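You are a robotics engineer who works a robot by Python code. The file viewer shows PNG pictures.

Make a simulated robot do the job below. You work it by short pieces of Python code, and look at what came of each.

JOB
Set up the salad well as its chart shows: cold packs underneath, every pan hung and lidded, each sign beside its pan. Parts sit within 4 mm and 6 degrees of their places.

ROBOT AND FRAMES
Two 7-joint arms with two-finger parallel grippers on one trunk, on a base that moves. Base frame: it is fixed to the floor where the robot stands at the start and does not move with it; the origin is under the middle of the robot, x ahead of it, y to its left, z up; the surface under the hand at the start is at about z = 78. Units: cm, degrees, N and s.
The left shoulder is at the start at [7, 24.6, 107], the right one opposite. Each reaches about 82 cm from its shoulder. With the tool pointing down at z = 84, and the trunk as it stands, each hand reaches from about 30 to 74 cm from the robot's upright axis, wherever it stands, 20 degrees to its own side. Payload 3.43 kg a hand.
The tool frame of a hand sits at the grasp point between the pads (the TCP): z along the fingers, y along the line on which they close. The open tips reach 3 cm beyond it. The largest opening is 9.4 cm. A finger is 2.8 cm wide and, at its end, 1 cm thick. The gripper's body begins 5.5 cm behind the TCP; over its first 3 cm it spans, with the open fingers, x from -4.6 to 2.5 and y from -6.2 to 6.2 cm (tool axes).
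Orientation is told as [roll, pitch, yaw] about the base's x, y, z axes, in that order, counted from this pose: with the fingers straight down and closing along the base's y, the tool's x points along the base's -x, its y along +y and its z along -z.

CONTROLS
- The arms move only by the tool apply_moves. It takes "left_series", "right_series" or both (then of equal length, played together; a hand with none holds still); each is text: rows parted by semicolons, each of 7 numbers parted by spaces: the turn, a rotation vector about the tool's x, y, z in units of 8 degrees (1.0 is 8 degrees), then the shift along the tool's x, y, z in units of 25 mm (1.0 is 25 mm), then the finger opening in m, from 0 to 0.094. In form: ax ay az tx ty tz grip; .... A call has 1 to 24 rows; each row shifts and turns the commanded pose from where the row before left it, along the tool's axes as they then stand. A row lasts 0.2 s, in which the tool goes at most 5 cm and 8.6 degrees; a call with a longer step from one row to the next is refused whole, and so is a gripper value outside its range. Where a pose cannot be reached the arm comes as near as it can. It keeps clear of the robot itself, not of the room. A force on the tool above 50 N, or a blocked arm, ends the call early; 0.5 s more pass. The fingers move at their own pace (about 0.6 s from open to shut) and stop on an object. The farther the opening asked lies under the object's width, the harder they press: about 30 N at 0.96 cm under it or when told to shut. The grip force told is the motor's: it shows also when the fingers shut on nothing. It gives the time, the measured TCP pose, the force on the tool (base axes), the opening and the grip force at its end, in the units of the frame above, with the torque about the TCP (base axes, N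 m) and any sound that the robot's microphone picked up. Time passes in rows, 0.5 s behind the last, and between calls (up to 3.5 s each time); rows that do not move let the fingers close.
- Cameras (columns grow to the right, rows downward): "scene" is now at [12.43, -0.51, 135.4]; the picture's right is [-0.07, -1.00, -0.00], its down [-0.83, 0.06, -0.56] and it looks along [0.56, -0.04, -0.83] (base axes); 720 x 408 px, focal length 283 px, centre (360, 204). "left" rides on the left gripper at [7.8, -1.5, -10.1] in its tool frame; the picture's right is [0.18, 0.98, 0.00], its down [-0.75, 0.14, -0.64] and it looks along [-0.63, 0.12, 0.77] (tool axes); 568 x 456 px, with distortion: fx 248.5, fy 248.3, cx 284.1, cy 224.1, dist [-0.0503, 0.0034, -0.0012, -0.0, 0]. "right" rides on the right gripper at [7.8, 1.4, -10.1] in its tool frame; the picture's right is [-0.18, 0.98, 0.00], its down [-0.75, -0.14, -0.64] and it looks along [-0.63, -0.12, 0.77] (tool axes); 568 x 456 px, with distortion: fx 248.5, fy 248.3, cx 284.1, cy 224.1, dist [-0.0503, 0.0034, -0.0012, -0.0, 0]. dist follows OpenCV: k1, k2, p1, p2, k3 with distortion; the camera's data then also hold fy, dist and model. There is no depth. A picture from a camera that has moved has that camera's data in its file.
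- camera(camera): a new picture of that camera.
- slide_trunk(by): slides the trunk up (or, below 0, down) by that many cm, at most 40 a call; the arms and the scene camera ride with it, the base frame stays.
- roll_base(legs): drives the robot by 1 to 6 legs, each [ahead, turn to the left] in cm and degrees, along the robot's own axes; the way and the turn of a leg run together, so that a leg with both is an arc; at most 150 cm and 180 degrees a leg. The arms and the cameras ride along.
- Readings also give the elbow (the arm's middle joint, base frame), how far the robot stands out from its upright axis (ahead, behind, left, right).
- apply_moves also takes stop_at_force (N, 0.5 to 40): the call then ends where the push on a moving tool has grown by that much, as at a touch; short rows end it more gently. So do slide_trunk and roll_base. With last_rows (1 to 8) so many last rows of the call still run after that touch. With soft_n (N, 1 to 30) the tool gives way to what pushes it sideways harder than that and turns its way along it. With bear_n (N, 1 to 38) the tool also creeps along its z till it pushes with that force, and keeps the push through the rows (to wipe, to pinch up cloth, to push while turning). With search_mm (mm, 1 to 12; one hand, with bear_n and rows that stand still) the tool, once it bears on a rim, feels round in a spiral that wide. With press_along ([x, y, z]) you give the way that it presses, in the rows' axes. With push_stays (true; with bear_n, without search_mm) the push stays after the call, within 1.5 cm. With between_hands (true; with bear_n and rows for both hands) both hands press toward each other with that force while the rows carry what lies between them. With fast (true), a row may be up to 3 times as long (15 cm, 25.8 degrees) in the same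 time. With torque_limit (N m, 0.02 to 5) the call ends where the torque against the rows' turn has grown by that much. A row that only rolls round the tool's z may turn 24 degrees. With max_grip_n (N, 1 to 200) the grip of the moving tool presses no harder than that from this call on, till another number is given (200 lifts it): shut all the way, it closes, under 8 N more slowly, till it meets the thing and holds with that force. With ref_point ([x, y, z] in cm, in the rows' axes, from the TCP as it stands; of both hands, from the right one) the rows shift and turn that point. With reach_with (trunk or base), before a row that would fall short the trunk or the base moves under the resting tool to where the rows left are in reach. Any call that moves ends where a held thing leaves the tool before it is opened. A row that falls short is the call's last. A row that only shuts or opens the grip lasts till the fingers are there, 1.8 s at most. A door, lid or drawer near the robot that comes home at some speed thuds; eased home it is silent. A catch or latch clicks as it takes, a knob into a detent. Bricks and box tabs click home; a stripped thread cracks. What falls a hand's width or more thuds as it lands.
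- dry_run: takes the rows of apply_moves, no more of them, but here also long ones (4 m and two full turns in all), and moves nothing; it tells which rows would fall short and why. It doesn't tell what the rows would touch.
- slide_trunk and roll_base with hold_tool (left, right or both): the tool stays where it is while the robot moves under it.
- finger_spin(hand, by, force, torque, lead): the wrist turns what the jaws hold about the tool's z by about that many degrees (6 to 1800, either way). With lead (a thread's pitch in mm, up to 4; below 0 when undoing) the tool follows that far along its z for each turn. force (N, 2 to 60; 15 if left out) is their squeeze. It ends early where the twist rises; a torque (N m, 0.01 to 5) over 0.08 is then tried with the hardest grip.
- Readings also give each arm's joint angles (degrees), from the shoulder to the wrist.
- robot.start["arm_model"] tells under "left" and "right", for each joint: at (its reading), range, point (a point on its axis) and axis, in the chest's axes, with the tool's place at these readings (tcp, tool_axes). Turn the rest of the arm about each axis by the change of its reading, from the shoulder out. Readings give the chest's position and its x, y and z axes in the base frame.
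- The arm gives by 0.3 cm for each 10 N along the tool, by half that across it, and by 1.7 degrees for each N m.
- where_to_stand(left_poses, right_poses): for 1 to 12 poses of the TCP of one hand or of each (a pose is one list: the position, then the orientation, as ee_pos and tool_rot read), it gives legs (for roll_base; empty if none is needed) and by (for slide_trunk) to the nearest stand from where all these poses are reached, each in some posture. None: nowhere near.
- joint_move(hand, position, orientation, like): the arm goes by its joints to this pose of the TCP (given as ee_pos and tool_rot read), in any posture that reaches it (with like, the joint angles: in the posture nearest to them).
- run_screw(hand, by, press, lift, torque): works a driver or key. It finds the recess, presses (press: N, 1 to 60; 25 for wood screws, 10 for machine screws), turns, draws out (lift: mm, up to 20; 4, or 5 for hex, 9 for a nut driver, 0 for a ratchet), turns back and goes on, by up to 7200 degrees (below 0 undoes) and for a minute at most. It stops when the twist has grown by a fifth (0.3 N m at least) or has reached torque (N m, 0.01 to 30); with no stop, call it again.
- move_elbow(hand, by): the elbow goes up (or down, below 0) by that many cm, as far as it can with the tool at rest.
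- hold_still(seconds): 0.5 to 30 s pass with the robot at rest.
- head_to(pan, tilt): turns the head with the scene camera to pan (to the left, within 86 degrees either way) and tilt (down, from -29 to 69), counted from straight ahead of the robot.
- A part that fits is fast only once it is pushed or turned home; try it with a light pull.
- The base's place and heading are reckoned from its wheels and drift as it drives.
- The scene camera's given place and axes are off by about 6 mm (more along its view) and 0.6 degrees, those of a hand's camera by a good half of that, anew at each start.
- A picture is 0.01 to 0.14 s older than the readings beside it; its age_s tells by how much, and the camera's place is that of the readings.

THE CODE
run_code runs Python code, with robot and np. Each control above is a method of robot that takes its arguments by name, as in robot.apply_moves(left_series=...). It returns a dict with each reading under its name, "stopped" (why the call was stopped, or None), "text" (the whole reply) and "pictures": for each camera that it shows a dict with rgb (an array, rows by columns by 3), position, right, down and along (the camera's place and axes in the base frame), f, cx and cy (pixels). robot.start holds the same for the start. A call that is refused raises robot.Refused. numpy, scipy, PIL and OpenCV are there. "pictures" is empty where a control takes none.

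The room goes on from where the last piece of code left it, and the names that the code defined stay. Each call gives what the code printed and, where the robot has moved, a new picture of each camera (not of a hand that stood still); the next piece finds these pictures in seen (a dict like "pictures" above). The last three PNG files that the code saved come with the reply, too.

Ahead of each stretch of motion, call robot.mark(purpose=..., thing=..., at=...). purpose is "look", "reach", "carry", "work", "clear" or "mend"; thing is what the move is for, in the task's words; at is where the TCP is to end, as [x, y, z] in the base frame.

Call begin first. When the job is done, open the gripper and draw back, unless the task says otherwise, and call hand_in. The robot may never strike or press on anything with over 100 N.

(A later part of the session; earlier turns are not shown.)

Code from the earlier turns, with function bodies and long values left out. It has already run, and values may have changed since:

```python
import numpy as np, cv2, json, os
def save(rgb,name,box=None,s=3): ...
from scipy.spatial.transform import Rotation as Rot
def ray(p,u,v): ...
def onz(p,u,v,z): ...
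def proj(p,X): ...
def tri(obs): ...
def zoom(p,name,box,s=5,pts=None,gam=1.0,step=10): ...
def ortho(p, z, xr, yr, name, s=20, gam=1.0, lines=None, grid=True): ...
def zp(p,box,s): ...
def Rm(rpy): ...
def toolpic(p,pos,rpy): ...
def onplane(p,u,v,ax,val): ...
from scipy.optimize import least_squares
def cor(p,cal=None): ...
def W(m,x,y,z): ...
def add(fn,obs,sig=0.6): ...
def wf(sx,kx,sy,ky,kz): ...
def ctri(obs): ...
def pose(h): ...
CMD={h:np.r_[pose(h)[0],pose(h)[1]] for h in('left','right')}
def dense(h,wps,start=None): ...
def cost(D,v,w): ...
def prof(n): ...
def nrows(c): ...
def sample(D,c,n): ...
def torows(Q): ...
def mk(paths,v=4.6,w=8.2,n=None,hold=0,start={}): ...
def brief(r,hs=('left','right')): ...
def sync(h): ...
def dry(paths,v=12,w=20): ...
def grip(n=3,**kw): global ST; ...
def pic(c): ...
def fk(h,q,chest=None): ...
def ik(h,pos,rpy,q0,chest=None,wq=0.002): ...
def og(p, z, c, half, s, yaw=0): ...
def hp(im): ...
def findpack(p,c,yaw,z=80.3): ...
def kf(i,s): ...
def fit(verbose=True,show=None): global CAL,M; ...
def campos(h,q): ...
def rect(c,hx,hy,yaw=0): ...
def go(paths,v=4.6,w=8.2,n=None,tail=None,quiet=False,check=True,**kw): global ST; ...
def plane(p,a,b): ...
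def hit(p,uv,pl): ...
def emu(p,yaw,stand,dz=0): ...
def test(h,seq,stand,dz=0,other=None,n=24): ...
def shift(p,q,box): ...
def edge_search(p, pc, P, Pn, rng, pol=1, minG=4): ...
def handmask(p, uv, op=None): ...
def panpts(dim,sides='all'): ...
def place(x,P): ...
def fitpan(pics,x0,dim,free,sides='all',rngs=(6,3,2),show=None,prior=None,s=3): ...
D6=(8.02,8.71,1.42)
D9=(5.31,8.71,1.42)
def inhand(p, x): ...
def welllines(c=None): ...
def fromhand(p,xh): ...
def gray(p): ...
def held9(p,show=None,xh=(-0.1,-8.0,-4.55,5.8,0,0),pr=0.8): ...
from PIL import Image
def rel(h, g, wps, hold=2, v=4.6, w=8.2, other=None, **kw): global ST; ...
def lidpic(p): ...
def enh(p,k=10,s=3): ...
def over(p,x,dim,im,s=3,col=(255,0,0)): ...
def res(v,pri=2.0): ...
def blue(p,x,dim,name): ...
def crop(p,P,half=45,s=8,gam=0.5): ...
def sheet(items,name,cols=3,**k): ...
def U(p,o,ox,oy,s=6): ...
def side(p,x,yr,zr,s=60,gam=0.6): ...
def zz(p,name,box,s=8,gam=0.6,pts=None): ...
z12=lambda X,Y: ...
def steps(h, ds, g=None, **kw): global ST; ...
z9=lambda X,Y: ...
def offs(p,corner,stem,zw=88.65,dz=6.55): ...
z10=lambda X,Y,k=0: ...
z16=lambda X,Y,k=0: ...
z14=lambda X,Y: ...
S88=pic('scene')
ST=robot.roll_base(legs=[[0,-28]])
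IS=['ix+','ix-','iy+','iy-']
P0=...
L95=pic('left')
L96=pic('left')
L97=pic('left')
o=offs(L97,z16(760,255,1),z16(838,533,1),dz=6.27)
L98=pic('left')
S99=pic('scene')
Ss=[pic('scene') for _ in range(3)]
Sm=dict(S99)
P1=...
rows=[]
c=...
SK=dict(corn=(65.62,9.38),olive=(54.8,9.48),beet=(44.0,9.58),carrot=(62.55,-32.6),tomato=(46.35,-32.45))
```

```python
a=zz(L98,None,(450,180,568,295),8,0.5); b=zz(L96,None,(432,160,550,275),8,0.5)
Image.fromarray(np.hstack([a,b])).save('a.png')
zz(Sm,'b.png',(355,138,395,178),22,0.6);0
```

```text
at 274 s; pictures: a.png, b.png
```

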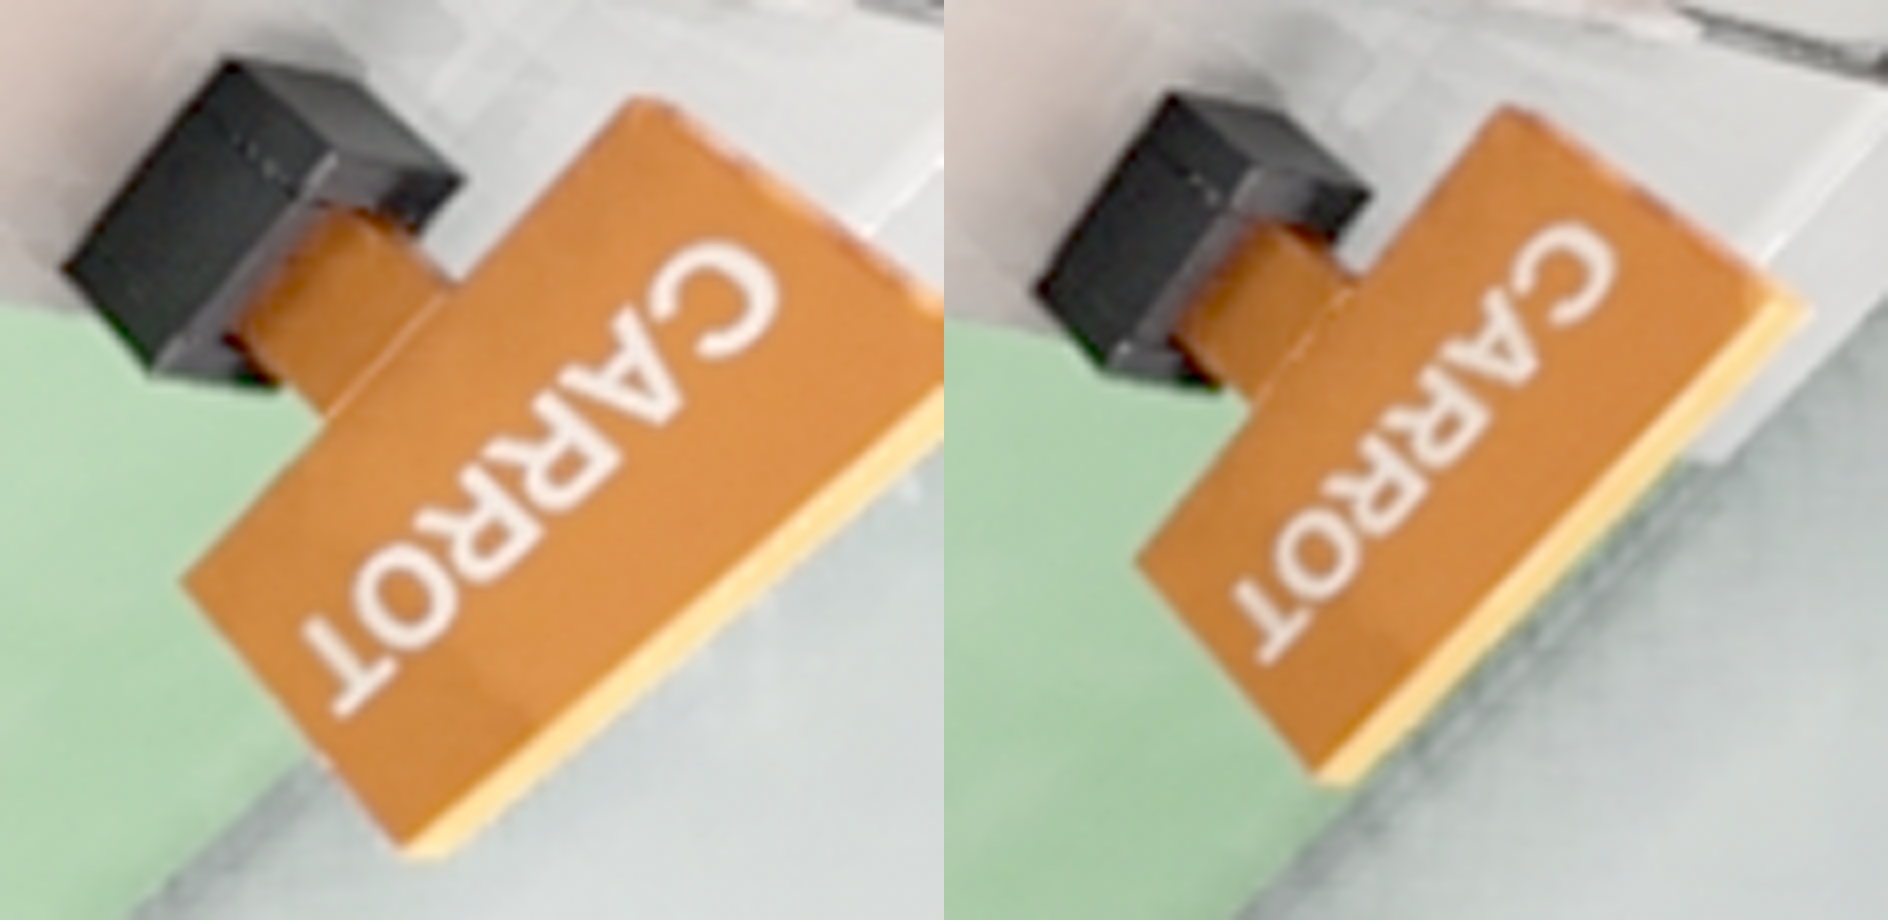

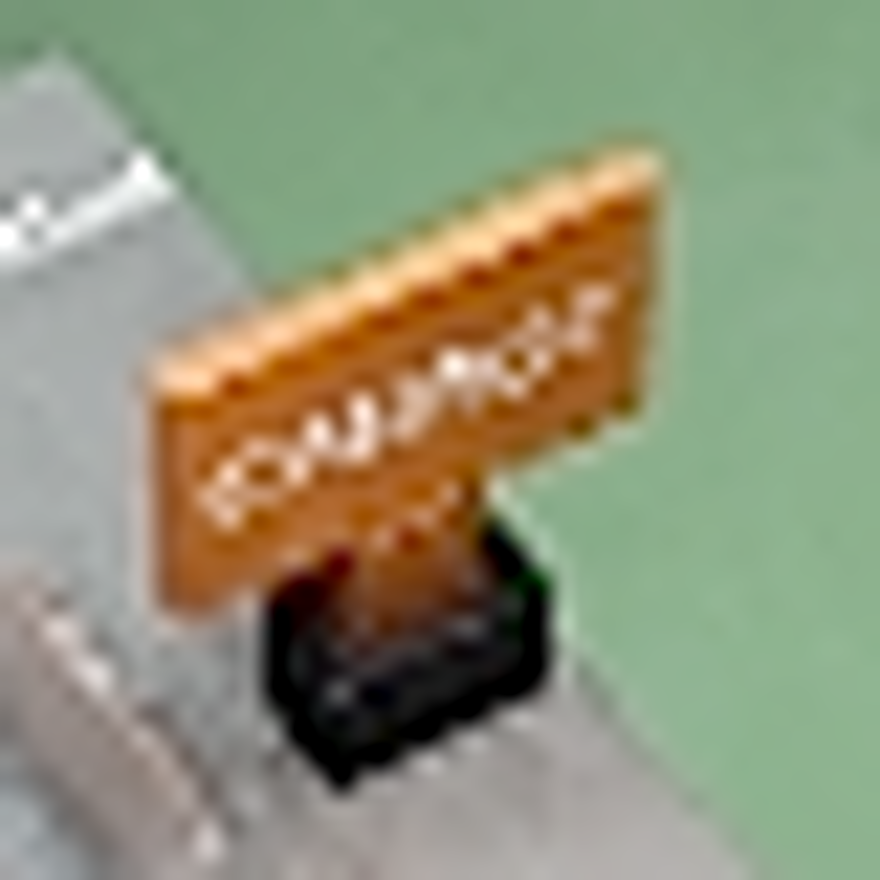

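```python
A=lambda X,Y:(L98,450+X/8-.5,180+Y/8-.5); B=lambda X,Y:(L96,432+(X-944)/8-.5,160+Y/8-.5); C=lambda X,Y:(Sm,355+X/22-.5,138+Y/22-.5)
hw=3.0
sign=[([-.25,-hw,3.0],[A(178,580),B(1133,560),C(643,420)]),([-.25,-hw,6.4],[A(402,852),B(1315,778),C(660,180)]),([-.25,hw,3.0],[A(632,95),B(1500,103),C(180,618)]),([-.25,hw,6.4],[B(1780,295),C(175,400)]),([.25,-hw,6.4],[A(448,858),B(1352,788)]),([-.25,-.78,3.0],[A(328,418),B(1252,410)]),([-.25,.78,3.0],[A(447,292),B(1347,285)])]
sock=[([-.76,-1.38,0],[A(60,266),B(1031,290)]),([-.76,1.38,0],[A(228,57),B(1172,92),C(340,795)]),([-.76,-1.38,1.75],[A(150,375),B(1104,372)]),([-.76,1.38,1.75],[A(336,155),B(1255,166)]),([.76,1.38,1.75],[A(467,180),B(1374,193)])]
def res(v):
    out=[]; Rs=Rot.from_euler('xyz',v[3:6],degrees=True); Rk=Rot.from_euler('z',-0.45,degrees=True); off={id(L98):np.zeros(3),id(L96):v[9:12],id(Sm):v[12:15]}
    for model,Rr,t in ((sign,Rs,v[:3]),(sock,Rk,v[6:9])):
        for P,obs in model:
            for p,u,w in obs: out+=list((proj(cor(p),[t+Rr.apply(P)+off[id(p)]])[0]-[u,w])/0.5)
    return np.r_[out,v[9:15]/0.12]
so=least_squares(res,np.r_[62.6,-32.7,88.6,0,0,0,62.6,-32.7,88.6,np.zeros(6)]); v=so.x
sd=np.sqrt(np.diag(np.linalg.inv(so.jac.T@so.jac)))
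print('sign foot',v[:3].round(2),'angles',v[3:6].round(1),'+-',sd[3:6].round(1),'socket',v[6:9].round(2),'foot-socket',(v[:3]-v[6:9]).round(2),'rms',np.sqrt(np.mean(so.fun**2)).round(2))
```

```text
sign foot [ 62.81 -32.82  88.65] angles [-0.3  2.9 -1.1] +- [0.5 0.6 0.6] socket [ 62.83 -32.88  88.57] foot-socket [-0.02  0.06  0.08] rms 0.57
at 274 s; pictures: none, as the robot has not moved
```

Request:
hand_in()

```text
Handed in.
```

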